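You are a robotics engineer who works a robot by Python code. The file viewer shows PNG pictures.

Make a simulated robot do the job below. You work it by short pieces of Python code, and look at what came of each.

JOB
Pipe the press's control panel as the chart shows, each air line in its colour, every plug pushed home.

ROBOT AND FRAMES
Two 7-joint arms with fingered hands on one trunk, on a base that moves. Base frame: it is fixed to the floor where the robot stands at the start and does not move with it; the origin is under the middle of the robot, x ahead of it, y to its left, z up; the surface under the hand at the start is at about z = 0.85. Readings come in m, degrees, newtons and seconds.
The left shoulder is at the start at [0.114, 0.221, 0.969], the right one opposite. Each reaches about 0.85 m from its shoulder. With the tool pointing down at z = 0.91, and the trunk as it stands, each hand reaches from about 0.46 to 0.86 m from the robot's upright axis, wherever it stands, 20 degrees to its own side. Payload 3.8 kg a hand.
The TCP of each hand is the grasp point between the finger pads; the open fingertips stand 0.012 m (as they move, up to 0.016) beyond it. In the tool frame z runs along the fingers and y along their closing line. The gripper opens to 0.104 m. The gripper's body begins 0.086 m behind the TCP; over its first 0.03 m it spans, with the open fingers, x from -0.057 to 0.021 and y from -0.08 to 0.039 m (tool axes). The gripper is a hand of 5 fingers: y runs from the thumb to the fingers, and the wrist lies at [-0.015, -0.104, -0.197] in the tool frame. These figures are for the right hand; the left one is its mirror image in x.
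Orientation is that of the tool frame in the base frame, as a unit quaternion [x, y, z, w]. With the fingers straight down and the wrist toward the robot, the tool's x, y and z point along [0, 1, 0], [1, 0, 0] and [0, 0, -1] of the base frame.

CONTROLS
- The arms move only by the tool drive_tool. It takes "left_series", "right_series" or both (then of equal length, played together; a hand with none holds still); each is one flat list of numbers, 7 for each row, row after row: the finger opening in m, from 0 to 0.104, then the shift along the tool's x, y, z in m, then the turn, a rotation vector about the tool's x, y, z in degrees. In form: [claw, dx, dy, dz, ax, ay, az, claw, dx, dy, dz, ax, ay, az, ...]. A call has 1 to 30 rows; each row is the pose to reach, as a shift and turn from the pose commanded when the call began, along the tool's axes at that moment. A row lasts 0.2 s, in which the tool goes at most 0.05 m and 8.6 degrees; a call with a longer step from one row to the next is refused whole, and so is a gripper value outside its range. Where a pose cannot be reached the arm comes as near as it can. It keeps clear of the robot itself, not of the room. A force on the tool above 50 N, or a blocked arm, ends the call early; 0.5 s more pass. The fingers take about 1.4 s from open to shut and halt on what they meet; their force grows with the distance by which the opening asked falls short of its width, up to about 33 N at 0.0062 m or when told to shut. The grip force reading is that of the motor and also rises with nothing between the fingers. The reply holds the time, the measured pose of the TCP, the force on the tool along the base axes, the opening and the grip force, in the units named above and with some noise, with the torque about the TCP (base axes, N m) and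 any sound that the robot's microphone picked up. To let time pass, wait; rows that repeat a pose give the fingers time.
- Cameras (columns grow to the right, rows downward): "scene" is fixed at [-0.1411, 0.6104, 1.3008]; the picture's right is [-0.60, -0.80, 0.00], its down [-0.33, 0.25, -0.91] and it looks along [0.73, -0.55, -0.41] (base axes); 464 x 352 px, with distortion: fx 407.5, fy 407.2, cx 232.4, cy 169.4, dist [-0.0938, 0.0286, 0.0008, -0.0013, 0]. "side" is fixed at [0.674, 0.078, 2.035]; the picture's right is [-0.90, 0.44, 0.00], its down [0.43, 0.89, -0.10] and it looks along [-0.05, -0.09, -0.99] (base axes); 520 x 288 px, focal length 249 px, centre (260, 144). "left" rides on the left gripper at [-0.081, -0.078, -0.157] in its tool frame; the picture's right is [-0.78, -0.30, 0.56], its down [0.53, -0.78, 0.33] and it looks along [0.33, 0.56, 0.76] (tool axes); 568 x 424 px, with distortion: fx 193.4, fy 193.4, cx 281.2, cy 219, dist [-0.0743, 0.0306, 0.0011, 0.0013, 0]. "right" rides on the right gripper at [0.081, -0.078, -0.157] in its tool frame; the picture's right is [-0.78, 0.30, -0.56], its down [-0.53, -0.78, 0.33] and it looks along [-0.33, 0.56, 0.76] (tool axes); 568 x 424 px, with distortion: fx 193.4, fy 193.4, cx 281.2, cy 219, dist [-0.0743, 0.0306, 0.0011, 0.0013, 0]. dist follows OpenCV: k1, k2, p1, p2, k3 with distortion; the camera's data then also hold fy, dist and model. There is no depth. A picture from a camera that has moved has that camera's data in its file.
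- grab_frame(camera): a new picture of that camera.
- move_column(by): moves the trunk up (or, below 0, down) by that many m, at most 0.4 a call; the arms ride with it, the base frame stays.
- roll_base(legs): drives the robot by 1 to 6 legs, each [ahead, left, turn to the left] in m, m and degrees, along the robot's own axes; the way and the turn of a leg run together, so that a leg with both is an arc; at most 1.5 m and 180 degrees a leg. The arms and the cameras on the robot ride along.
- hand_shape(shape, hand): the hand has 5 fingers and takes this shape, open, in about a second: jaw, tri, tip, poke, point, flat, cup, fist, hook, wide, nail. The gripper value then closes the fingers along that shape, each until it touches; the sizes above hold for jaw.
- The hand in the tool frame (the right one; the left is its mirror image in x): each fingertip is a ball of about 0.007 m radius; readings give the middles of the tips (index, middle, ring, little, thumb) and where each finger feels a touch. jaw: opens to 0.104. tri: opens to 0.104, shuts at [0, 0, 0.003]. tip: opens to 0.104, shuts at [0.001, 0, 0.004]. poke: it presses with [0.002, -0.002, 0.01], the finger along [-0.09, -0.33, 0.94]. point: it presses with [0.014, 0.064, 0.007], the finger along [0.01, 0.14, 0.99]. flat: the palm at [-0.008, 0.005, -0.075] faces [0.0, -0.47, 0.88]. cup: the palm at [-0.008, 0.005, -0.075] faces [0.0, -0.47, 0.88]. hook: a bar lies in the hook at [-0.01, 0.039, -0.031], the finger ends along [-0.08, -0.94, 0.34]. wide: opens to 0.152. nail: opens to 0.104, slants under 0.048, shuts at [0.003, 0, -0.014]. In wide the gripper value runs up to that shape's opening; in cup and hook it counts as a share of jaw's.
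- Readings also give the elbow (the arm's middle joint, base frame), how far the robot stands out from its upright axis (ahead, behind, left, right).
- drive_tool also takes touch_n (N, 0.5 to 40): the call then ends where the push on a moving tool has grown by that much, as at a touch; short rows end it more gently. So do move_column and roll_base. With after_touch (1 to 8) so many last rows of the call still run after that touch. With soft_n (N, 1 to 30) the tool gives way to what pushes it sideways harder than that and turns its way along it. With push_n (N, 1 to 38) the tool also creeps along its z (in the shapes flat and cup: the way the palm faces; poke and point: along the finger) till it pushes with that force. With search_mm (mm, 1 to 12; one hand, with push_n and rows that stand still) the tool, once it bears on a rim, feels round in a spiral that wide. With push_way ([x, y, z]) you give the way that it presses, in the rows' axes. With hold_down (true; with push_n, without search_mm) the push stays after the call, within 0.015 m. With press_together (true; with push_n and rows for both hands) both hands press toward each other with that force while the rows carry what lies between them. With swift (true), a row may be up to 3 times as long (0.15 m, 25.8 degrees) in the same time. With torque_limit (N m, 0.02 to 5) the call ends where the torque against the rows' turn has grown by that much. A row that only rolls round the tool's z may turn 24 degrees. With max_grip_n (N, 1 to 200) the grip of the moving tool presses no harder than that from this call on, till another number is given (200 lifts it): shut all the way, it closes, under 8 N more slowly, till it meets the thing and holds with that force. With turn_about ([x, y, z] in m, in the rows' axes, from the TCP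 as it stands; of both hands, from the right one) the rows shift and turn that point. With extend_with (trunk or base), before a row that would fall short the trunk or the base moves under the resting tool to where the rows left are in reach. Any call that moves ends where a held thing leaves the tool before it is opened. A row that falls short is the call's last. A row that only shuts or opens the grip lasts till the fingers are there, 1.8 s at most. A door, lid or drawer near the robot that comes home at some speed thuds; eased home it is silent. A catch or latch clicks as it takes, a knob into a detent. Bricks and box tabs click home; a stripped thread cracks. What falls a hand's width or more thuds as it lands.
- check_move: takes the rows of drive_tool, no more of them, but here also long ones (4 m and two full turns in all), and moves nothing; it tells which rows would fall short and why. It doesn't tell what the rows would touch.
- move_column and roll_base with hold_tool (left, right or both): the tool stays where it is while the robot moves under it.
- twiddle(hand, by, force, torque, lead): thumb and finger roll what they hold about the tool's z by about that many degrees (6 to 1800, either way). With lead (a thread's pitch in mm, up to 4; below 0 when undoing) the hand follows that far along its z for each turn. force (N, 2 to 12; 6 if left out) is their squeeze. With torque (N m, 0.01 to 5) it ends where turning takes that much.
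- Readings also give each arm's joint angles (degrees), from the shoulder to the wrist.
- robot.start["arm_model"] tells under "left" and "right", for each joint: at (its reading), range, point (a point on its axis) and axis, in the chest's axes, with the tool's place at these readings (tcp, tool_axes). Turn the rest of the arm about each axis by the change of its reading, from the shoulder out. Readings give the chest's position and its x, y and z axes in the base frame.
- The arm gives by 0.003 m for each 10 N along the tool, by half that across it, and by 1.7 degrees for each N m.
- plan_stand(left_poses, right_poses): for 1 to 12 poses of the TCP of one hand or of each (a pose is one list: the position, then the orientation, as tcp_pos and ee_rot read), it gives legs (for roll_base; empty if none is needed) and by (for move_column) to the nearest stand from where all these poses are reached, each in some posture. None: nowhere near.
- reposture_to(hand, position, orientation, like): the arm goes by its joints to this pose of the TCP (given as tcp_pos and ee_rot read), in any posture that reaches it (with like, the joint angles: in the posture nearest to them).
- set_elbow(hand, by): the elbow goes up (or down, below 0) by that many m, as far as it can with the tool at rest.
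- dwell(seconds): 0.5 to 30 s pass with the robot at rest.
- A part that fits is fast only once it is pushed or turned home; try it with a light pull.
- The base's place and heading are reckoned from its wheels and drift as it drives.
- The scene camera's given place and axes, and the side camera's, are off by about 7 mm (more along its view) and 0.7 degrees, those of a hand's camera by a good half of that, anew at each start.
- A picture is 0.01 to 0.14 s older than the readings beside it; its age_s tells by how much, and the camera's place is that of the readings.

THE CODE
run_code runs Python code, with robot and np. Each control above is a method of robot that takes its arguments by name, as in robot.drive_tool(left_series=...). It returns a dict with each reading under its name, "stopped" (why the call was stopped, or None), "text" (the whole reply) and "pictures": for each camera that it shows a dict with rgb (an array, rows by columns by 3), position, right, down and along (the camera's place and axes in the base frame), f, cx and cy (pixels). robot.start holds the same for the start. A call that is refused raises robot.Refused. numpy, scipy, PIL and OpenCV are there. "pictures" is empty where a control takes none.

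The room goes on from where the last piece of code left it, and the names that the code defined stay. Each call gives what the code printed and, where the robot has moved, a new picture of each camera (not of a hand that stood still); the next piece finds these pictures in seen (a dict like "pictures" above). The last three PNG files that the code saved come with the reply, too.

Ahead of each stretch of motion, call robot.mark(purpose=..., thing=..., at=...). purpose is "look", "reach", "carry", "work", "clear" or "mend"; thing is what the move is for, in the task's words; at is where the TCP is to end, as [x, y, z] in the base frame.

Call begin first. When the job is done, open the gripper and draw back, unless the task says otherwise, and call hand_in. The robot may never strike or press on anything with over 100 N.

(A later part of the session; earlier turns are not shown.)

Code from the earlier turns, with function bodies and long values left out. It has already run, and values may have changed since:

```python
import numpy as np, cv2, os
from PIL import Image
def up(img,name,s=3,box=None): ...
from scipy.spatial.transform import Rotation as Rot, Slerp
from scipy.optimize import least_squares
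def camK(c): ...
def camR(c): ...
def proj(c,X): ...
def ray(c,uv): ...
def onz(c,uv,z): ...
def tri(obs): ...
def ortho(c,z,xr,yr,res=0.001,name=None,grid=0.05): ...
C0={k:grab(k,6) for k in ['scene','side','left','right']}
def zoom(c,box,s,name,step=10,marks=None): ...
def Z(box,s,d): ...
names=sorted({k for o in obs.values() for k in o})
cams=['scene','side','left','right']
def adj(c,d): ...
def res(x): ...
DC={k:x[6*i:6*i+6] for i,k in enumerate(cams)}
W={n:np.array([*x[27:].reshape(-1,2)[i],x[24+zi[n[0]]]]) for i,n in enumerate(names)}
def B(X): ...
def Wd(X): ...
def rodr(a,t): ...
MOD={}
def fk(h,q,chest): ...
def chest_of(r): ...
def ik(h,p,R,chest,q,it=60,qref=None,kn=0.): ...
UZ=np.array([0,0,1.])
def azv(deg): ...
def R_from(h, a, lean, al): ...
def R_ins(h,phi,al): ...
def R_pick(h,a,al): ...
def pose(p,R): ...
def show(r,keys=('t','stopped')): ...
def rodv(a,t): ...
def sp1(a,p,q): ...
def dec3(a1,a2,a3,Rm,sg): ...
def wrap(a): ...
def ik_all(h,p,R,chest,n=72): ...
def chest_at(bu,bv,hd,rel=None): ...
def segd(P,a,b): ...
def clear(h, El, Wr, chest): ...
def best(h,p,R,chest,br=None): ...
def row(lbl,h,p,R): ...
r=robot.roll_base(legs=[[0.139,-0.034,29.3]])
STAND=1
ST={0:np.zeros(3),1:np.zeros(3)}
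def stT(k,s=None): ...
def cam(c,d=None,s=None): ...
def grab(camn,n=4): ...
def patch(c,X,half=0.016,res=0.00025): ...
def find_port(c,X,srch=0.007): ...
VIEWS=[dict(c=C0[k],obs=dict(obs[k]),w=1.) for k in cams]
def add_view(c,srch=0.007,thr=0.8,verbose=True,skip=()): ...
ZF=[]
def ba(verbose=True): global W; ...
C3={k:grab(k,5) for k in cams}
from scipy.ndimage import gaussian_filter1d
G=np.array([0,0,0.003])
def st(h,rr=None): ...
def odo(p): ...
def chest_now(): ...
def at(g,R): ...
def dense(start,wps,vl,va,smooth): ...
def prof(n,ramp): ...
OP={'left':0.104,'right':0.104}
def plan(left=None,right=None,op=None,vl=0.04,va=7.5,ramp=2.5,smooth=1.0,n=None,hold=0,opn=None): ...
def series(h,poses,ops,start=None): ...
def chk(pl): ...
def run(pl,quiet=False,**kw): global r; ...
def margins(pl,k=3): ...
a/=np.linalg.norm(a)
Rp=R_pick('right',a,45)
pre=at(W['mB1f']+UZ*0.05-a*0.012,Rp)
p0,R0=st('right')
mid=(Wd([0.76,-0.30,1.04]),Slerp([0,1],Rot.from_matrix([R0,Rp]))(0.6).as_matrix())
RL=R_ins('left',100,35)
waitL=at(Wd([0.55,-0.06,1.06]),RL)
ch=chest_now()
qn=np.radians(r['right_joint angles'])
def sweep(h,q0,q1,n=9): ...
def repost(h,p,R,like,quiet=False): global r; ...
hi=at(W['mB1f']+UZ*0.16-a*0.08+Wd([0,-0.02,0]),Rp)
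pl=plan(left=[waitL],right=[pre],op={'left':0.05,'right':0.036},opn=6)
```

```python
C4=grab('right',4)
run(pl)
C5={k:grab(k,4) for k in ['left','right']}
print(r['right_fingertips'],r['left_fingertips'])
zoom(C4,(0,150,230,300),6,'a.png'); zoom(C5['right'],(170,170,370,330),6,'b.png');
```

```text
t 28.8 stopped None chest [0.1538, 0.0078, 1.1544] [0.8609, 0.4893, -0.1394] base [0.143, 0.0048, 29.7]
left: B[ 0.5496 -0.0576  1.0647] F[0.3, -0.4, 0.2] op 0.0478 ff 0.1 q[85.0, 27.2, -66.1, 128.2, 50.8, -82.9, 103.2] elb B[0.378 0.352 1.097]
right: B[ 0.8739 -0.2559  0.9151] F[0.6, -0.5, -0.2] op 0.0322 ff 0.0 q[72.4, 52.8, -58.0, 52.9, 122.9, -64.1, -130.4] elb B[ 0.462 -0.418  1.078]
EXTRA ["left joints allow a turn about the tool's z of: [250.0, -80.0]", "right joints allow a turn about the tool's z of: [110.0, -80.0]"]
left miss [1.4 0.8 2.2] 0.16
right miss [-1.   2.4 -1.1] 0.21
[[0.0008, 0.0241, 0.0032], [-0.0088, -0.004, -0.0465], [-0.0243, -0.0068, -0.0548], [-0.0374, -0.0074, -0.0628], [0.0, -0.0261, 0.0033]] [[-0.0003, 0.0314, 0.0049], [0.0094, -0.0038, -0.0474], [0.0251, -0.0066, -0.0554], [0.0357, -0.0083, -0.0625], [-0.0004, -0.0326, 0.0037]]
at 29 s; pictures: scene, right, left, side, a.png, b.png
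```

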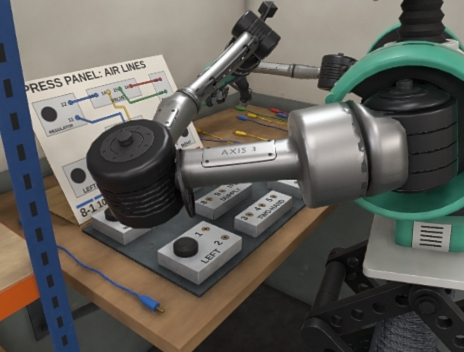

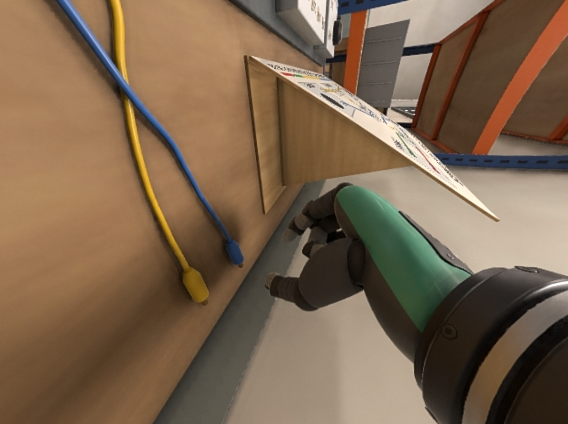

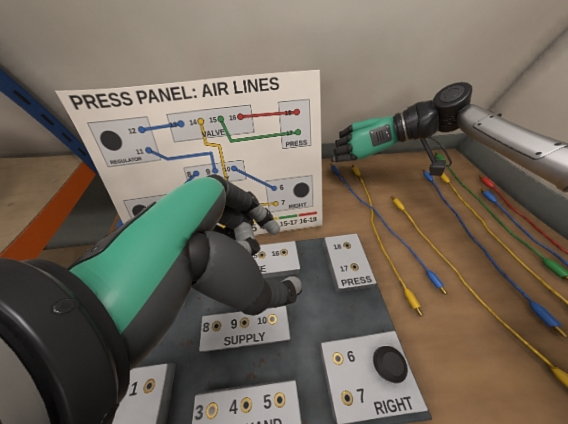

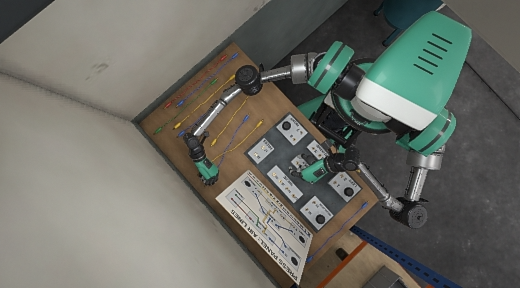

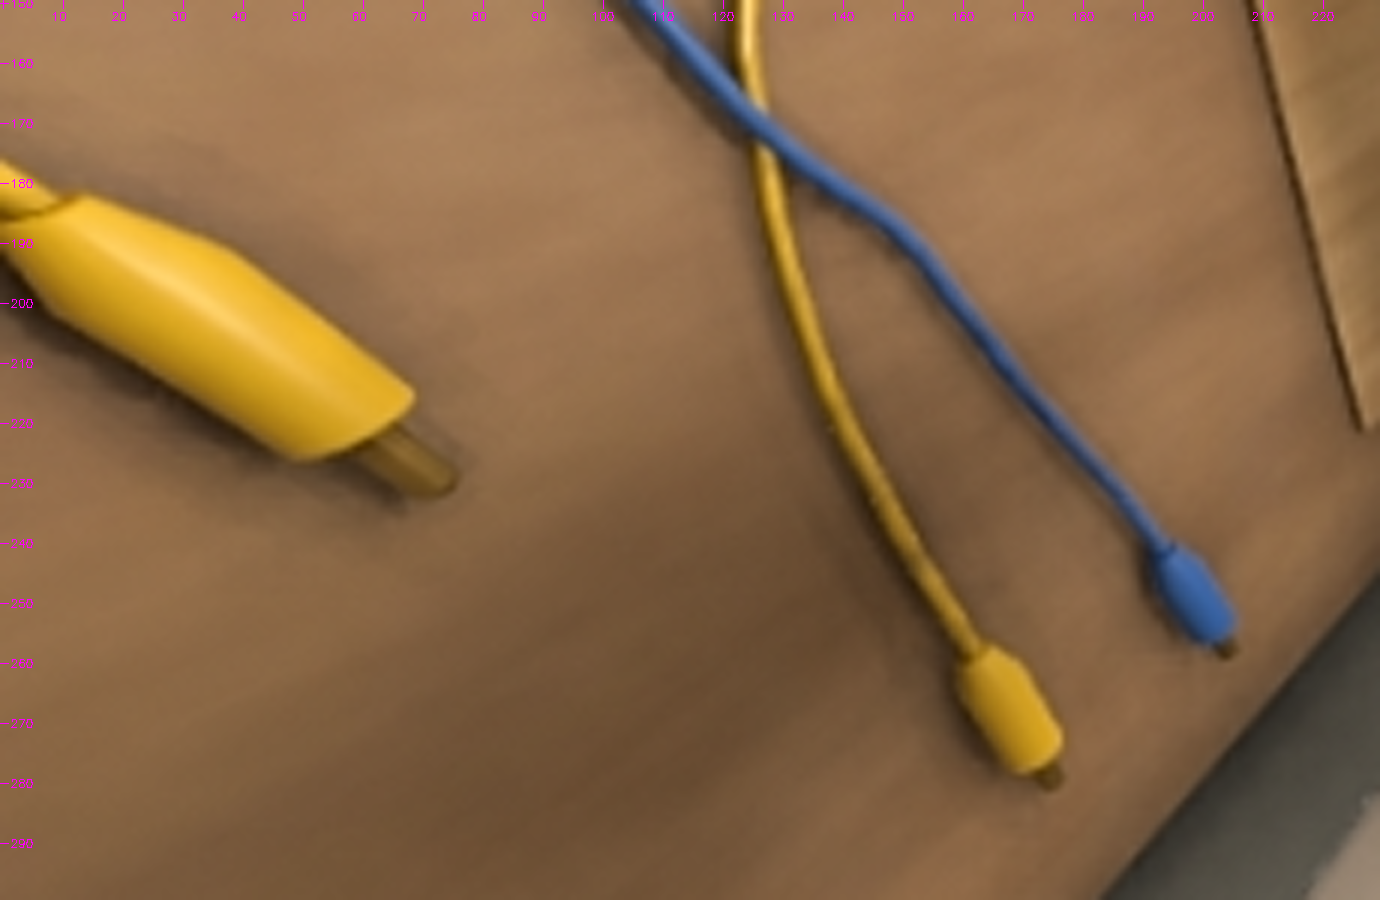

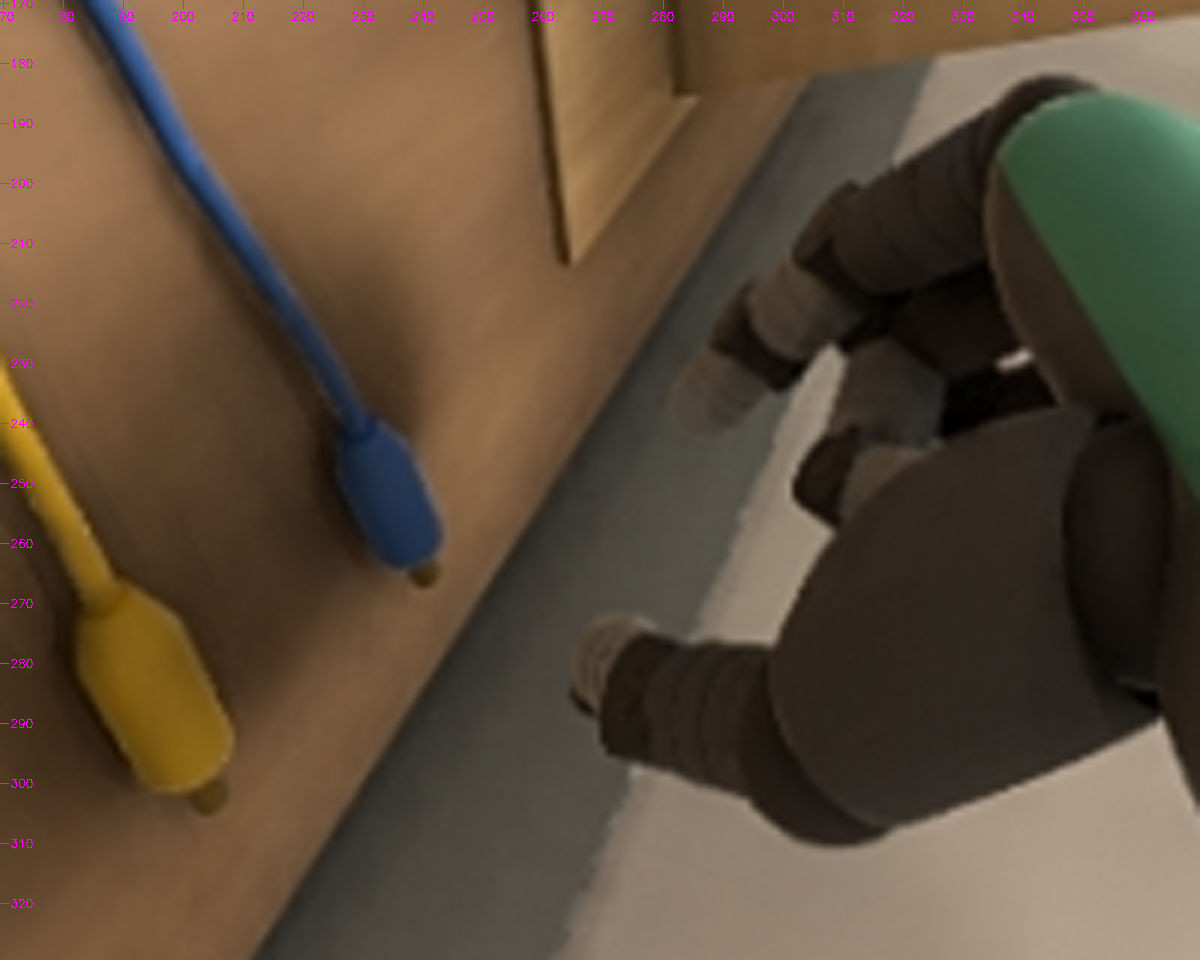

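```python
add_view(C5['left'],0.005); ba()
PD=dict(R=0.008,L1=0.028,L2=0.040,r2=0.004,Lp=0.014,rp=0.003,rc=0.0022)
ANG=np.linspace(0,2*np.pi,40,endpoint=False)
def rings(F,a,prof_):
    e1=np.cross(a,[.3,.5,.81]); e1/=np.linalg.norm(e1); e2=np.cross(a,e1); c=np.outer(np.cos(ANG),e1)+np.outer(np.sin(ANG),e2)
    return np.vstack([F+a*s+c*rad for s,rad in prof_])
def hull(c,X):
    uv=proj(c,X).astype(np.float32); return cv2.convexHull(uv).reshape(-1,2).astype(float)
def outl(c,F,a,D=None):
    D=D or PD
    return (hull(c,rings(F,a,[(0,D['R']),(-D['L1'],D['R']),(-D['L2'],D['r2'])])),
            hull(c,rings(F,a,[(0,D['rp']),(D['Lp']-.0015,D['rp']),(D['Lp'],D['rp']*.55)])),
            hull(c,rings(F,a,[(-D['L2'],D['rc']),(-D['L2']-.012,D['rc'])])))
def sdf(poly,P):
    e=np.roll(poly,-1,0)-poly; n=np.c_[e[:,1],-e[:,0]]; l=np.linalg.norm(n,axis=1); k=l>1e-6; n=n[k]/l[k,None]; p=poly[k]
    n*=np.sign(((p-poly.mean(0))*n).sum(1))[:,None]
    return (P@n.T-(p*n).sum(1)).max(1)
def cmask(rgb,col):
    f=rgb.astype(float); R_,G_,B_=f[...,0],f[...,1],f[...,2]
    if col=='B': v=(B_-R_)/(B_+R_+10); lo,hi=-.02,.28
    if col=='Y': v=(G_-B_)/(G_+B_+10); lo,hi=.26,.55
    if col=='G': v=(G_-R_)/(G_+R_+10); lo,hi=0.0,.26
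    if col=='R': v=(R_-G_)/(R_+G_+10); lo,hi=.24,.52
    return np.clip((v-lo)/(hi-lo),0,1)
def ball_mask(c,P,balls):
    w=np.ones(len(P))
    for X,rad in balls:
        d=ray(c,P); v=X-c['position']; w*=np.clip((np.linalg.norm(np.cross(d,v),axis=1)-rad)/.001,0,1)
    return w
def unit(v): return np.array(v,float)/np.linalg.norm(v)
def fit_plug(views,col,F,a,prior=None,dims=False,balls=(),tips=(),pad=7,outer=3,cross=None):
    # views: calibrated cameras; prior(F,a)->residuals; tips: (cam,uv) of the pin's end
    D=dict(PD); a=unit(a); F=np.array(F,float)
    for it in range(outer):
        dat=[]
        for c in views:
            b,pn,cd=outl(c,F,a,D); H,Wi=c['rgb'].shape[:2]; pd=pad if it==0 else 4
            x0,y0=np.maximum(np.floor(b.min(0)-pd),0).astype(int); x1,y1=np.minimum(np.ceil(b.max(0)+pd),[Wi,H]).astype(int)
            xx,yy=np.meshgrid(np.arange(x0,x1),np.arange(y0,y1)); P=np.c_[xx.ravel(),yy.ravel()].astype(float)
            m=cmask(c['rgb'],col)[yy,xx].ravel(); sb=sdf(b,P); w=(sb<pd).astype(float)
            w*=np.where((sdf(cd,P)<2.)&(sb>-1),0,1)
            if col=='Y': w*=np.where((sdf(pn,P)<1.5)&(sb>-1),0,1)
            if len(balls): w*=np.maximum(ball_mask(c,P,balls),m>.9)
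            k=w>0; dat.append((c,P[k],m[k],w[k]))
        e1=unit(np.cross(a,[.3,.5,.81])); e2=np.cross(a,e1); soft=[2.0,.8,.45][min(it+3-outer,2)] if outer<=3 else [3,2,.8,.45][min(it,3)]
        def un(x):
            DD=dict(D)
            if dims:
                for i,k in enumerate(('R','L1','L2','r2')): DD[k]=D[k]+x[5+i]*1e-3
            aa=unit(a+(e1*x[3]+e2*x[4])*.03); return F-a*.018+x[:3]*1e-3+aa*.018,aa,DD
        def res(x):
            FF,aa,DD=un(x); rr=[]
            for c,P,m,w in dat:
                M=1/(1+np.exp(np.clip(sdf(outl(c,FF,aa,DD)[0],P)/soft,-30,30))); rr.append((M-m)*w)
            for c,uv in tips: rr.append((proj(c,FF+aa*DD['Lp'])[0]-uv)*1.5)
            if prior: rr.append(np.ravel(prior(FF,aa)))
            return np.concatenate(rr)
        s=least_squares(res,np.zeros(9 if dims else 5)+1e-3,diff_step=None,jac=lambda x:np.array([(res(x+d)-res(x-d))/.1 for d in np.eye(len(x))*.05]).T,max_nfev=25)
        F,a,D=un(s.x)
    return (F,a,D) if dims else (F,a)
def overlay(views,F,a,name,D=None,size=440,extra=(),span=None):
    ims=[]
    for c in views:
        o=outl(c,F,a,D); al=np.vstack(o); ctr=(al.min(0)+al.max(0))/2; half=int(span or max((al.max(0)-al.min(0)).max()*.85,16)); s=size/(2*half)
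        M=np.array([[s,0,size/2-s*ctr[0]],[0,s,size/2-s*ctr[1]]]); im=cv2.warpAffine(c['rgb'],M,(size,size),flags=cv2.INTER_CUBIC)
        im=np.clip(255*(im/255.)**.75,0,255).astype(np.uint8); im=np.ascontiguousarray(im)
        for h in o[:2]: cv2.polylines(im,[np.round(((h-ctr)*s+size/2)*8).astype(np.int32)],True,(255,255,255),1,cv2.LINE_AA,3)
        for X in extra:
            q=(proj(c,X)[0]-ctr)*s+size/2; cv2.drawMarker(im,(int(q[0]),int(q[1])),(255,0,255),cv2.MARKER_CROSS,9,1)
        cv2.putText(im,'%s c=(%.1f,%.1f) s=%.2f'%(c['name'],*ctr,s),(4,14),0,.45,(255,0,255),1); ims.append(im)
    im=np.hstack(ims)
    if name: Image.fromarray(im).save(name)
    return im
def flat(z): return lambda F,a:[(F[2]-z)/.0002,a[2]/.005]
zp=W['mY1n'][2]; ims=[]
for n,vs in [('Y2f',[C4,C5['left']]),('Y1f',[C4,C5['right']]),('B1f',[C4,C5['right']]),('Y1n',[C0['left'],C5['left']])]:
    aa=unit(W['t'+n]-W['m'+n]); vs=[cam(v) for v in vs]
    F,aa,D=fit_plug(vs,n[0],W['m'+n]+aa*.016,aa,prior=lambda F,a:[(F[2]-zp)/.002,a[2]/.005],dims=True)
    print(n,B(F),B(aa),{k:round(v*1e3,1) for k,v in D.items()}); ims.append(overlay(vs,F,aa,None,D,360))
Image.fromarray(np.vstack([np.hstack(ims[:2]),np.hstack(ims[2:])])).save('a.png')
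```

```text
left  1:(-0.6,3.7|0.96) 3:(-0.5,4.1|0.98) 4:(-0.5,3.7|0.97) 5:(-0.7,3.8|0.98) 6:(-0.8,4.0|0.98) 7:(-0.7,4.0|0.97) 8:(-1.1,3.8|0.95) 9:(-1.0,3.8|0.96) 10:(-0.9,3.9|0.97) 15:(-1.6,3.9|0.82) 16:(-1.6,3.9|0.83) 17:(-0.8,4.1|0.86)
z [0.8857 0.8546 0.858 ] stand [ 2.1426 -0.8553] -0.03
left [ 2.8  1.2 13.3] [-0.15 -0.34  0.13]
right [-2.9  0.6  3.4] [-0.02 -0.17  0.03]
[('scene', 49, 0.19), ('side', 54, 0.18), ('left', 48, 0.17), ('right', 33, 0.25), ('left', 9, 0.12), ('right', 6, 0.33), ('left', 12, 0.07)]
Y2f [ 0.7568 -0.3753  0.8547] [0.9773 0.2119 0.0003] {'R': np.float64(7.2), 'L1': np.float64(24.8), 'L2': np.float64(42.4), 'r2': np.float64(0.0), 'Lp': 14.0, 'rp': 3.0, 'rc': 2.2}
Y1f [ 0.8888 -0.3155  0.8528] [0.9993 0.0366 0.0005] {'R': np.float64(7.5), 'L1': np.float64(18.4), 'L2': np.float64(46.0), 'r2': np.float64(-0.0), 'Lp': 14.0, 'rp': 3.0, 'rc': 2.2}
B1f [ 0.904  -0.254   0.8544] [ 0.979   0.2037 -0.    ] {'R': np.float64(6.2), 'L1': np.float64(18.8), 'L2': np.float64(52.2), 'r2': np.float64(0.0), 'Lp': 14.0, 'rp': 3.0, 'rc': 2.2}
Y1n [ 0.5126 -0.2953  0.8574] [-0.9937 -0.112   0.0001] {'R': np.float64(7.0), 'L1': np.float64(20.2), 'L2': np.float64(30.6), 'r2': np.float64(4.3), 'Lp': 14.0, 'rp': 3.0, 'rc': 2.2}
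at 29 s; pictures: a.png
```

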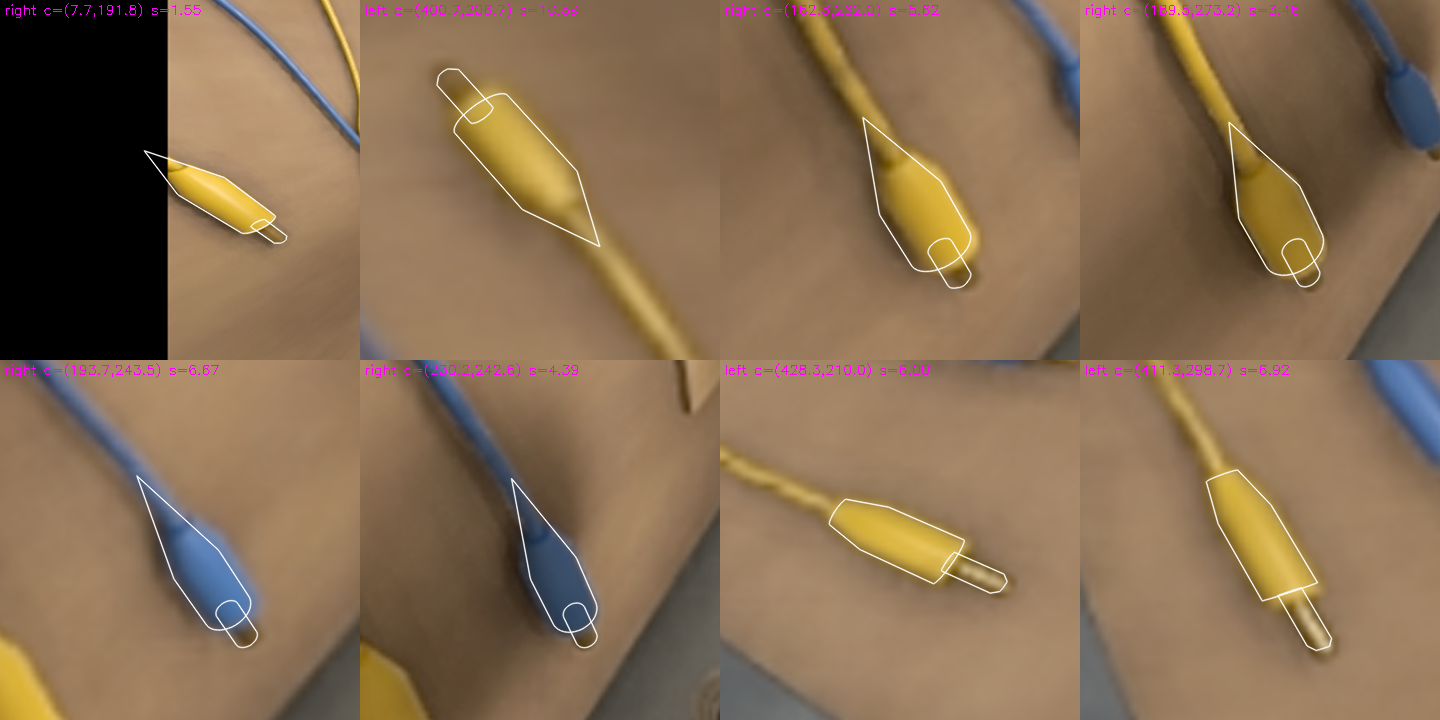

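```python
MOUNT={}
for h in ('left','right'):
    ps=[];Rs=[]
    for rr in (robot.start,r):
        c=rr['pictures'][h]; Rt=Rot.from_quat(rr[h+'_ee_rot']).as_matrix(); ps.append(Rt.T@(c['position']-np.array(rr[h+'_tcp_pos']))); Rs.append(Rt.T@camR(c).T)
    print(h,ps); MOUNT[h]=(np.mean(ps,0),Rot.from_matrix(Rs).mean().as_matrix())
def tool_of(c):
    mp,mR=MOUNT[c['name']]; Rt=camR(c).T@mR.T; p=c['position']-Rt@mp; Rz,t=stT(c['stand']); return Rz@p+t,Rz@Rt
def toolcam(c,d=None):
    mp,mR=MOUNT[c['name']]; o=dict(c); o['position']=mp; o['right'],o['down'],o['along']=mR.T; return adj(o,DC[c['name']] if d is None else d)
def tipview(c,tips,s=9,half=20):
    tc=toolcam(c); ims=[]
    for X in (tips[0],tips[4]):
        uv=proj(tc,X)[0]; rad=193.4*.007/np.linalg.norm(np.array(X)-tc['position']); size=2*half*s
        M=np.array([[s,0,size/2-s*uv[0]],[0,s,size/2-s*uv[1]]]); im=cv2.warpAffine(c['rgb'],M,(size,size),flags=cv2.INTER_CUBIC)
        im=np.ascontiguousarray(np.clip(255*(im/255.)**.7,0,255).astype(np.uint8)); cv2.circle(im,(size//2,size//2),int(rad*s),(255,0,255),1,cv2.LINE_AA)
        cv2.putText(im,'%s (%.1f,%.1f)'%(c['name'],*uv),(4,14),0,.45,(255,0,255),1); ims.append(im)
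    return np.hstack(ims)
TP={('left',5):r['left_fingertips'],('right',5):r['right_fingertips'],('left',3):[[0.0004,0.0584,0.0021],0,0,0,[0.0005,-0.0598,0.0027]],('right',3):[[0,0.0578,0.0016],0,0,0,[0,-0.0598,0.0013]]}
Image.fromarray(np.vstack([np.hstack([tipview(C5[h],TP[h,5]),tipview(C3[h],TP[h,3])]) for h in ('left','right')])).save('a.png')
print(tool_of(C5['right'])[0],st('right')[0],tool_of(C5['left'])[0],st('left')[0])
zoom(C4,(130,0,330,130),7,'b.png');
```

```text
Traceback (most recent call last):
  File "code22", line 6, in <module>
    c=rr['pictures'][h]; Rt=Rot.from_quat(rr[h+'_ee_rot']).as_matrix(); ps.append(Rt.T@(c['position']-np.array(rr[h+'_tcp_pos']))); Rs.append(Rt.T@camR(c).T)
      ~~~~~~~~~~~~~~^^^
KeyError: 'left'
at 29 s; pictures: none, as the robot has not moved
```

```python
print(r['pictures'].keys())
for h in ('left','right'):
    rr=robot.start; c=rr['pictures'][h]; Rt=Rot.from_quat(rr[h+'_ee_rot']).as_matrix(); print(Rt.T@(c['position']-np.array(rr[h+'_tcp_pos'])),(Rt.T@camR(c).T).T)
    c=C5[h]; Rt=Rot.from_quat(r[h+'_ee_rot']).as_matrix(); print(Rt.T@(c['position']-np.array(r[h+'_tcp_pos'])),(Rt.T@camR(c).T).T)
Mx=np.diag([-1,1,1.]); ps=[];Rs=[]
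for h in ('left','right'):
    for c,rr in ((C0[h],robot.start),(robot.start['pictures'][h],robot.start),(C5[h],r)):
        Rt=Rot.from_quat(rr[h+'_ee_rot']).as_matrix(); p=Rt.T@(c['position']-np.array(rr[h+'_tcp_pos'])); Rm=Rt.T@camR(c).T
        if h=='left': p=Mx@p; Rm=Mx@Rm@Mx
        if c is not C5[h]: ps.append(p)
        Rs.append(Rm)
mp=np.mean(ps,0); mR=Rot.from_matrix(Rs).mean().as_matrix(); MOUNT={'right':(mp,mR),'left':(Mx@mp,Mx@mR@Mx)}; print(MOUNT)
def tool_of(c):
    mp,mR=MOUNT[c['name']]; Rt=camR(c).T@mR.T; p=c['position']-Rt@mp; Rz,t=stT(c['stand']); return Rz@p+t,Rz@Rt
def toolcam(c,d=None):
    mp,mR=MOUNT[c['name']]; o=dict(c); o['position']=mp; o['right'],o['down'],o['along']=mR.T; return adj(o,DC[c['name']] if d is None else d)
def tipview(c,tips,s=9,half=20):
    tc=toolcam(c); ims=[]
    for X in (tips[0],tips[4]):
        uv=proj(tc,X)[0]; rad=193.4*.007/np.linalg.norm(np.array(X)-tc['position']); size=2*half*s
        M=np.array([[s,0,size/2-s*uv[0]],[0,s,size/2-s*uv[1]]]); im=cv2.warpAffine(c['rgb'],M,(size,size),flags=cv2.INTER_CUBIC)
        im=np.ascontiguousarray(np.clip(255*(im/255.)**.7,0,255).astype(np.uint8)); cv2.circle(im,(size//2,size//2),int(rad*s),(255,0,255),1,cv2.LINE_AA)
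        cv2.putText(im,'%s (%.1f,%.1f)'%(c['name'],*uv),(4,14),0,.45,(255,0,255),1); ims.append(im)
    return np.hstack(ims)
TP={('left',5):r['left_fingertips'],('right',5):r['right_fingertips'],('left',3):[[0.0004,0.0584,0.0021],0,0,0,[0.0005,-0.0598,0.0027]],('right',3):[[0,0.0578,0.0016],0,0,0,[0,-0.0598,0.0013]]}
Image.fromarray(np.vstack([np.hstack([tipview(C5[h],TP[h,5]),tipview(C3[h],TP[h,3])]) for h in ('left','right')])).save('a.png')
print(tool_of(C5['right'])[0],st('right')[0],tool_of(C5['left'])[0],st('left')[0])
zoom(C4,(130,0,330,130),7,'b.png');
```

```text
dict_keys([])
[-0.082  -0.0793 -0.1571] [[-0.7768 -0.2954  0.5561]
 [ 0.5344 -0.7765  0.334 ]
 [ 0.3332  0.5566  0.761 ]]
[-0.0811 -0.0794 -0.1565] [[-0.7765 -0.2938  0.5574]
 [ 0.5339 -0.7766  0.3344]
 [ 0.3346  0.5573  0.7599]]
[ 0.0824 -0.0777 -0.1556] [[-0.7771  0.2948 -0.5561]
 [-0.534  -0.7765  0.3346]
 [-0.3331  0.5569  0.7608]]
[ 0.0824 -0.08   -0.157 ] [[-0.7773  0.2963 -0.5551]
 [-0.534  -0.7773  0.3328]
 [-0.3328  0.5551  0.7623]]
{'right': (array([ 0.0822, -0.0785, -0.1564]), array([[-0.7769, -0.5341, -0.3333],
       [ 0.2951, -0.7766,  0.5566],
       [-0.5561,  0.334 ,  0.761 ]])), 'left': (array([-0.0822, -0.0785, -0.1564]), array([[-0.7769,  0.5341,  0.3333],
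       [-0.2951, -0.7766,  0.5566],
       [ 0.5561,  0.334 ,  0.761 ]]))}
[0.9133 0.0124 0.9152] [0.9126 0.0142 0.9151] [0.5428 0.1081 1.0642] [0.544  0.1073 1.0647]
at 29 s; pictures: a.png, b.png
```

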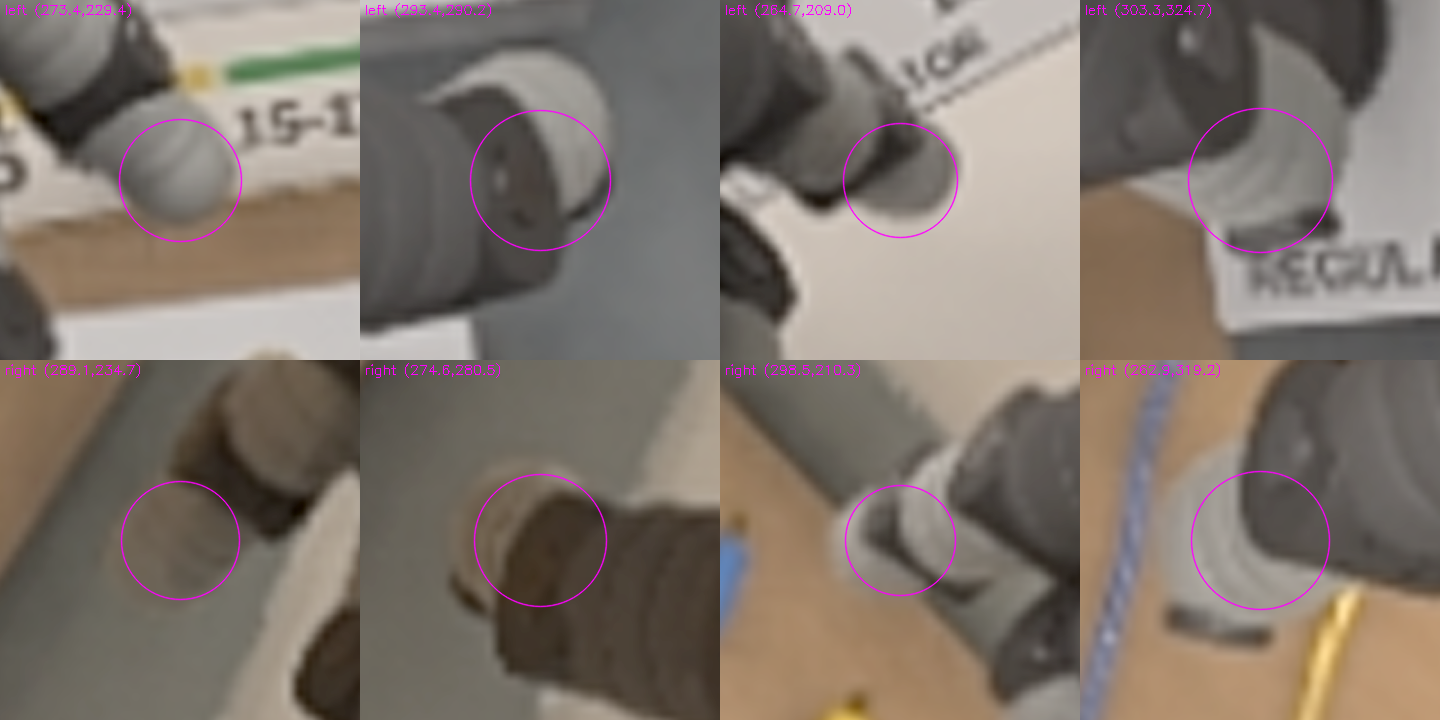

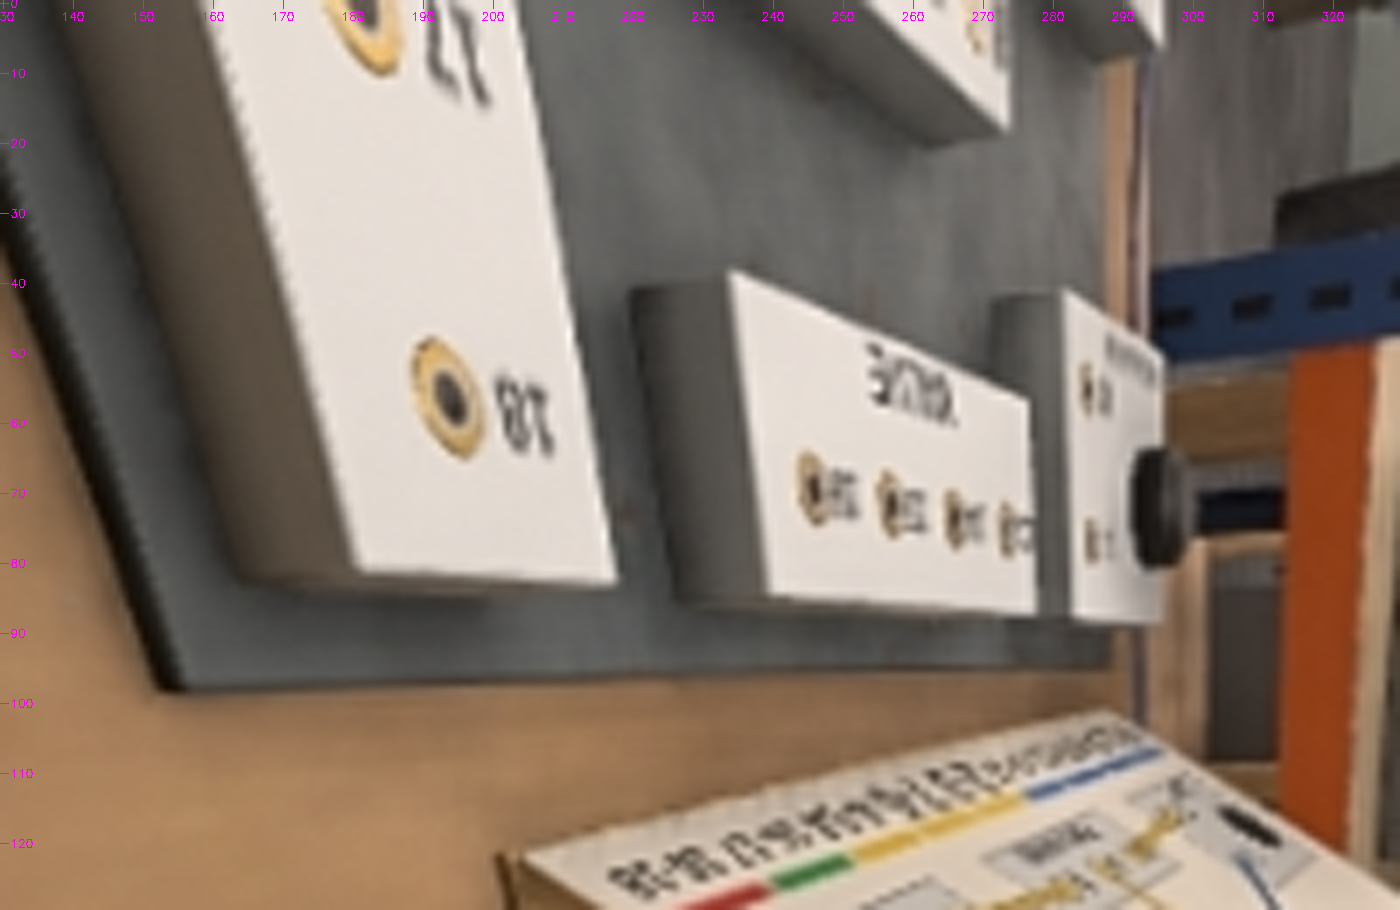

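```python
for i in range(2):
    r=robot.dwell(seconds=0.5)
    for h in ('left','right'):
        c=grab(h,1); Rt=Rot.from_quat(r[h+'_ee_rot']).as_matrix()
        print(h,r[h+'_tcp_pos'],r[h+'_ee_rot'],c['position'],C5[h]['position'],Rt.T@(c['position']-np.array(r[h+'_tcp_pos'])),r[h+'_fingertips'][0],r[h+'_fingertips'][4])
```

```text
left [0.542, 0.1084, 1.0647] [0.497, 0.814, -0.156, 0.256] [0.4609 0.0925 1.2395] [0.4607 0.0923 1.2394] [-0.0812 -0.0793 -0.1565] [0.0001, 0.0318, 0.0041] [-0.0001, -0.0331, 0.0025]
right [0.9104, 0.0151, 0.9151] [-0.294, 0.875, 0.123, 0.364] [ 0.8238 -0.1511  0.9673] [ 0.8239 -0.151   0.9672] [ 0.0823 -0.08   -0.1571] [0.0, 0.0252, 0.0036] [0.0, -0.0261, 0.0033]
left [0.542, 0.1084, 1.0647] [0.497, 0.814, -0.156, 0.255] [0.461  0.0925 1.2395] [0.4607 0.0923 1.2394] [-0.081  -0.0794 -0.1565] [0.0001, 0.0318, 0.0041] [-0.0001, -0.0331, 0.0025]
right [0.9105, 0.015, 0.9152] [-0.294, 0.875, 0.123, 0.364] [ 0.8238 -0.1512  0.9673] [ 0.8239 -0.151   0.9672] [ 0.0824 -0.08   -0.1571] [0.0, 0.0252, 0.0036] [0.0, -0.0261, 0.0033]
at 30 s; pictures: scene, side
```

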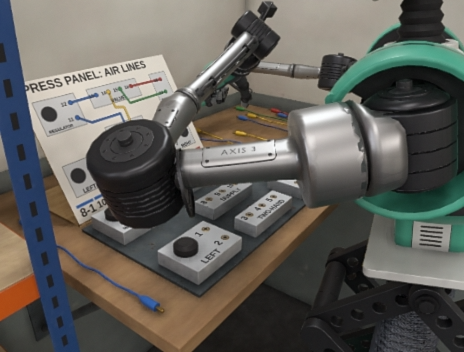

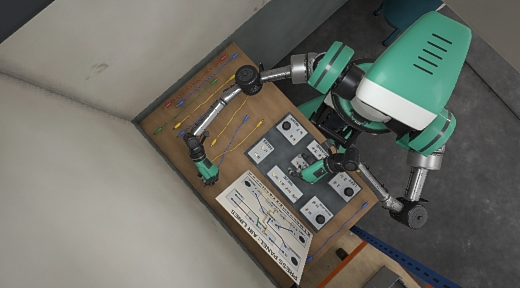

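```python
mp=np.array([0.081,-0.078,-0.157]); MOUNT={'right':(mp,mR),'left':(Mx@mp,Mx@mR@Mx)}
VIEWS.append(dict(c=C4,w=.7,obs=Z((130,0),7,dict(p18=(449,399),p16=(815,490),p15=(891,505),p14=(957,520),p13=(1013,530),p11=(1087,390),p12=(1092,541),cPfr=(357,568),cPfl=(616,581),cVnr=(730,271),cVfr=(768,592),cVfl=(1036,614),cVnl=(1029,401),cGnr=(1062,288),cGfr=(1071,617),cSfr=(1008,130),bfr=(183,690)))))
TIPS=[('left',[0,0.0317,0.0043],(272.9,227.1)),('left',[0.0002,0.0584,0.0021],(264.2,206.5)),('right',[0.0002,0.0248,0.0035],(287.6,235.2)),('right',[0,0.0578,0.0016],(295.2,210.3))]
zi={'p':0,'c':3,'b':1,'t':2,'m':2}; ZL=np.array([W['p1'][2],W['bfl'][2],W['mY1n'][2],W['p1'][2]])
def ba(verbose=True,last=14):
    global W,ZL
    ks=sorted(k for k in ST if k>0); nS=len(ks); nV=len(VIEWS); o1=28; o2=o1+3*nS; o3=o2+2*len(names)
    x0=np.r_[np.concatenate([DC[k] for k in cams]),ZL,np.concatenate([ST[k] for k in ks]),np.concatenate([W[n][:2] for n in names]),np.zeros(3*nV)]
    pre=[(v,np.array([names.index(n) for n in v['obs']]),np.array([zi[n[0]] for n in v['obs']]),np.array([v['obs'][n] for n in v['obs']]),np.array([1/.3 if n[0] in 'pc' else 1/.7 for n in v['obs']])*v['w']) for v in VIEWS]
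    def res(x,per=False):
        r=[];zz=x[24:28];S={0:np.zeros(3)};S.update({k:x[o1+3*i:o1+3*i+3] for i,k in enumerate(ks)});XY=x[o2:o3].reshape(-1,2); dv=x[o3:].reshape(-1,3)
        for i,k in enumerate(cams):
            d=x[6*i:6*i+6]; s=1 if i<2 else .6
            r.append(np.r_[d[:3]/(np.array([.005,.005,.012])*s),d[3:]/(np.radians(.45)*s)])
        for k in ks: r.append((S[k]-S[k-1])/[.004,.004,np.radians(.6)])
        for l,z,s in ZF: r.append([(zz[l]-z)/s])
        r.append([(zz[0]-zz[3]-.0005)/.0005]); r.append(dv.ravel()/.0006)
        for h,X,uv in TIPS:
            i=cams.index(h); r.append((proj(toolcam(C0[h],x[6*i:6*i+6]),X)[0]-uv)/.8)
        pv=[]
        for j,(v,ix,iz,uv,w) in enumerate(pre):
            n=v['c']['name']; c=cam(v['c'],x[6*cams.index(n):6*cams.index(n)+6],S[v['c']['stand']])
            e=proj(c,np.c_[XY[ix],zz[iz]]-dv[j])-uv; r.append((e*w[:,None]).ravel()); pv.append((n[0],len(ix),round(float(np.sqrt((e**2).mean())),2),tuple((dv[j]*1e3).round(1).tolist())))
        return pv if per else np.concatenate(r)
    sol=least_squares(res,x0,loss='soft_l1',f_scale=2,x_scale=1e-3,max_nfev=15); x=sol.x
    for i,k in enumerate(cams): DC[k]=x[6*i:6*i+6]
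    for i,k in enumerate(ks): ST[k]=x[o1+3*i:o1+3*i+3]
    ZL=x[24:28].copy()
    for i,n in enumerate(names): W[n]=np.array([*x[o2:o3].reshape(-1,2)[i],ZL[zi[n[0]]]])
    if verbose:
        print('z',ZL,'stand',ST[STAND][:2]*1e3,np.degrees(ST[STAND][2]).round(2))
        for k in cams[2:]: print(k,(DC[k][:3]*1000).round(1),np.degrees(DC[k][3:]).round(2))
        print(res(x,True)[-last:]); print('tips',[(proj(toolcam(C0[h]),X)[0]-uv).round(1) for h,X,uv in TIPS])
ba()
PD=dict(R=0.0075,L1=0.021,L2=0.032,r2=0.0042,Lp=0.015,rp=0.0027,rc=0.002)
zp=ZL[2]; ims=[]
for n,vs in [('Y2f',[C4,C5['left']]),('Y1f',[C4,C5['right']]),('B1f',[C4,C5['right']]),('Y1n',[C0['left'],C5['left']])]:
    aa=unit(W['t'+n]-W['m'+n]); vs=[cam(v) for v in vs]
    F,aa=fit_plug(vs,n[0],W['m'+n]+aa*.015,aa,prior=lambda F,a:[(F[2]-zp)/.002,a[2]/.005])
    F,aa,D=fit_plug(vs,n[0],F,aa,prior=lambda F,a:[(F[2]-zp)/.002,a[2]/.005],dims=True,outer=1,pad=3)
    print(n,B(F),B(aa),{k:round(float(v)*1e3,1) for k,v in D.items()}); ims.append(overlay(vs,F,aa,None,D,360))
Image.fromarray(np.vstack([np.hstack(ims[:2]),np.hstack(ims[2:])])).save('a.png')
```

```text
z [0.8862 0.8551 0.8587 0.8851] stand [ 0.7398 -0.0456] -0.01
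left [ 3.6  2.6 11.9] [-0.15 -0.27  0.05]
right [-1.6  0.4  2.9] [-0.07 -0.29 -0.28]
[('s', 49, 0.17, (0.0, 0.0, -0.0)), ('s', 54, 0.16, (-0.0, -0.0, -0.0)), ('l', 48, 1.91, (-0.2, 0.2, 0.3)), ('r', 33, 0.2, (0.2, -0.2, 0.2)), ('l', 9, 0.07, (0.3, 0.2, 0.2)), ('r', 6, 0.11, (-0.7, -0.2, -0.7)), ('l', 12, 0.07, (0.6, 0.1, 0.1)), ('r', 17, 3.96, (-0.2, -0.1, -0.1))]
tips [array([0.3, 0.5]), array([1.1, 1.1]), array([-0.3, -0.7]), array([1.4, 0. ])]
Y2f [ 0.7565 -0.3748  0.8554] [0.9766 0.2153 0.0002] {'R': 7.2, 'L1': 24.5, 'L2': 34.0, 'r2': 3.8, 'Lp': 15.0, 'rp': 2.7, 'rc': 2.0}
Y1f [ 0.8869 -0.315   0.8552] [0.9979 0.0649 0.0002] {'R': 7.4, 'L1': 19.0, 'L2': 31.2, 'r2': 4.4, 'Lp': 15.0, 'rp': 2.7, 'rc': 2.0}
B1f [ 0.9051 -0.2516  0.8541] [0.9794 0.2018 0.0003] {'R': 6.3, 'L1': 22.6, 'L2': 33.7, 'r2': 3.3, 'Lp': 15.0, 'rp': 2.7, 'rc': 2.0}
Y1n [ 0.5106 -0.2954  0.858 ] [-0.9934 -0.1151  0.0001] {'R': 7.0, 'L1': 19.7, 'L2': 29.6, 'r2': 4.3, 'Lp': 15.0, 'rp': 2.7, 'rc': 2.0}
at 30 s; pictures: a.png
```

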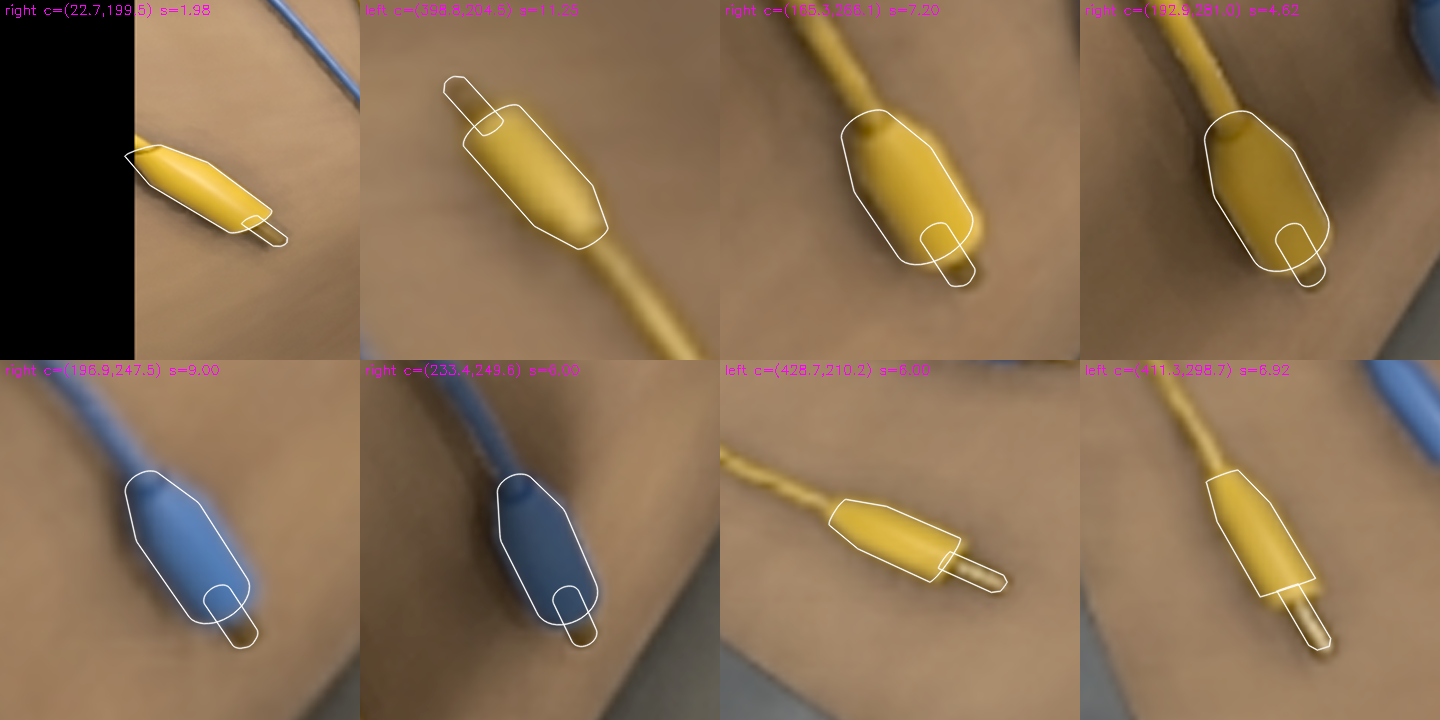

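```python
VIEWS[-1]['obs']['cSfl']=VIEWS[-1]['obs'].pop('cSfr'); ba()
from scipy.ndimage import gaussian_filter
def chroma(rgb,col):
    f=rgb.astype(float); R_,G_,B_=f[...,0],f[...,1],f[...,2]
    return {'B':(B_-R_)/(B_+R_+10),'Y':(G_-B_)/(G_+B_+10),'G':(G_-R_)/(G_+R_+10),'R':(R_-G_)/(R_+G_+10)}[col]
def fit_plug(views,col,F,a,prior=None,dims=False,balls=(),tips=(),pad=7,stages=(0,1,2,3,3)):
    D=dict(PD); a=unit(a); F=np.array(F,float)
    for it in stages:
        dat=[]
        for c in views:
            b,pn,cd=outl(c,F,a,D); H,Wi=c['rgb'].shape[:2]; pd=pad if it==0 else (4 if it<3 else 2.2)
            x0,y0=np.maximum(np.floor(b.min(0)-pd-3),0).astype(int); x1,y1=np.minimum(np.ceil(b.max(0)+pd+3),[Wi,H]).astype(int)
            if x1<=x0 or y1<=y0: continue
            xx,yy=np.meshgrid(np.arange(x0,x1),np.arange(y0,y1)); P=np.c_[xx.ravel(),yy.ravel()].astype(float)
            I=c['rgb'][y0:y1,x0:x1].astype(float); m=cmask(I,col).ravel(); sb=sdf(b,P); sc=sdf(cd,P); w=(sb<pd).astype(float)
            w*=np.where((sc<1.5)&(sb>-1),0,1)
            if col=='Y' or it==3: w*=np.where((sdf(pn,P)<1.)&(sb>-1.5)&(col=='Y'),0,1)
            bm=ball_mask(c,P,balls) if len(balls) else np.ones(len(P))
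            if it==3:
                def loc(k):
                    k=k.reshape(xx.shape).astype(float); d=gaussian_filter(k,1.3)+1e-3*gaussian_filter(k,5)+1e-12
                    return np.stack([(gaussian_filter(I[...,j]*k,1.3)+1e-3*gaussian_filter(I[...,j]*k,5))/d for j in range(3)],-1).reshape(-1,3)
                fg=loc((sb<-.9)&(m>.6)); bg=loc((sb>1.2)&(m<.5)&(sc>1.5)); d=fg-bg
                L=np.eye(3)-.6/3; dl=d@L
                m=np.clip((((I.reshape(-1,3)-bg)@L)*dl).sum(1)/((dl*dl).sum(1)+1),0,1); w*=(sb>-2.2)*bm
            else: w*=np.maximum(bm,m>.9)
            k=w>0; dat.append((c,P[k],m[k],w[k]))
        e1=unit(np.cross(a,[.3,.5,.81])); e2=np.cross(a,e1); soft=[2.0,.8,.45,.4][it]; dm=dims and it==3
        def un(x):
            DD=dict(D)
            if dm:
                for i,k in enumerate(('R','L1','L2','r2')): DD[k]=D[k]+x[5+i]*1e-3
            aa=unit(a+(e1*x[3]+e2*x[4])*.03); return F-a*.015+x[:3]*1e-3+aa*.015,aa,DD
        def res(x):
            FF,aa,DD=un(x); rr=[]
            for c,P,m,w in dat:
                if len(P): M=1/(1+np.exp(np.clip(sdf(outl(c,FF,aa,DD)[0],P)/soft,-30,30))); rr.append((M-m)*w)
            for c,uv in tips: rr.append((proj(c,FF+aa*DD['Lp'])[0]-uv)*1.5)
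            if prior: rr.append(np.ravel(prior(FF,aa)))
            if it<2: rr.append(x[3:5]*.15)
            return np.concatenate(rr)
        s=least_squares(res,np.zeros(9 if dm else 5),jac=lambda x:np.array([(res(x+d)-res(x-d))/.1 for d in np.eye(len(x))*.05]).T,max_nfev=20,method='lm')
        F,a,D=un(s.x)
    return (F,a,D) if dims else (F,a)
zp=ZL[2]; ims=[]; FIT={}
for n,vs in [('Y2f',[C4,C5['left']]),('Y1f',[C4,C5['right']]),('B1f',[C4,C5['right']]),('Y1n',[C0['left'],C5['left']])]:
    aa=unit(W['t'+n]-W['m'+n]); vs=[cam(v) for v in vs]
    F,aa,D=fit_plug(vs,n[0],W['m'+n]+aa*.015,aa,prior=lambda F,a:[(F[2]-zp)/.003,a[2]/.005],dims=True,stages=(0,1,2,3,3,3))
    print(n,B(F),B(aa),{k:round(float(v)*1e3,1) for k,v in D.items()}); ims.append(overlay(vs,F,aa,None,D,360)); FIT[n]=(F,aa)
Image.fromarray(np.vstack([np.hstack(ims[:2]),np.hstack(ims[2:])])).save('a.png')
```

```text
z [0.8862 0.8551 0.8586 0.885 ] stand [ 0.8528 -0.0411] -0.02
left [ 3.7  2.6 11.9] [-0.14 -0.28  0.06]
right [-1.6  0.4  3.1] [-0.09 -0.3  -0.25]
[('s', 49, 0.17, (0.0, 0.0, -0.0)), ('s', 54, 0.16, (-0.0, -0.0, -0.0)), ('l', 48, 0.15, (-0.2, 0.2, 0.2)), ('r', 33, 0.19, (0.1, -0.2, 0.2)), ('l', 9, 0.08, (0.3, 0.2, 0.3)), ('r', 6, 0.11, (-0.7, -0.2, -0.7)), ('l', 12, 0.07, (0.6, 0.0, 0.1)), ('r', 17, 0.23, (-0.2, -0.1, -0.2))]
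tips [array([0.3, 0.5]), array([1.1, 1.1]), array([-0.3, -0.8]), array([1.5, 0. ])]
Y2f [ 0.7561 -0.3749  0.8568] [0.9784 0.2069 0.0001] {'R': 6.9, 'L1': 24.2, 'L2': 33.4, 'r2': 3.6, 'Lp': 15.0, 'rp': 2.7, 'rc': 2.0}
Y1f [ 0.8921 -0.3131  0.8532] [0.9988 0.0489 0.0003] {'R': 7.1, 'L1': 24.2, 'L2': 34.3, 'r2': 3.4, 'Lp': 15.0, 'rp': 2.7, 'rc': 2.0}
B1f [ 0.9055 -0.2517  0.8542] [0.9809 0.1945 0.0001] {'R': 7.0, 'L1': 23.5, 'L2': 35.0, 'r2': 3.6, 'Lp': 15.0, 'rp': 2.7, 'rc': 2.0}
Y1n [ 0.5086 -0.2959  0.8588] [-0.9927 -0.1203  0.    ] {'R': 6.2, 'L1': 23.2, 'L2': 32.7, 'r2': 3.2, 'Lp': 15.0, 'rp': 2.7, 'rc': 2.0}
at 30 s; pictures: a.png
```

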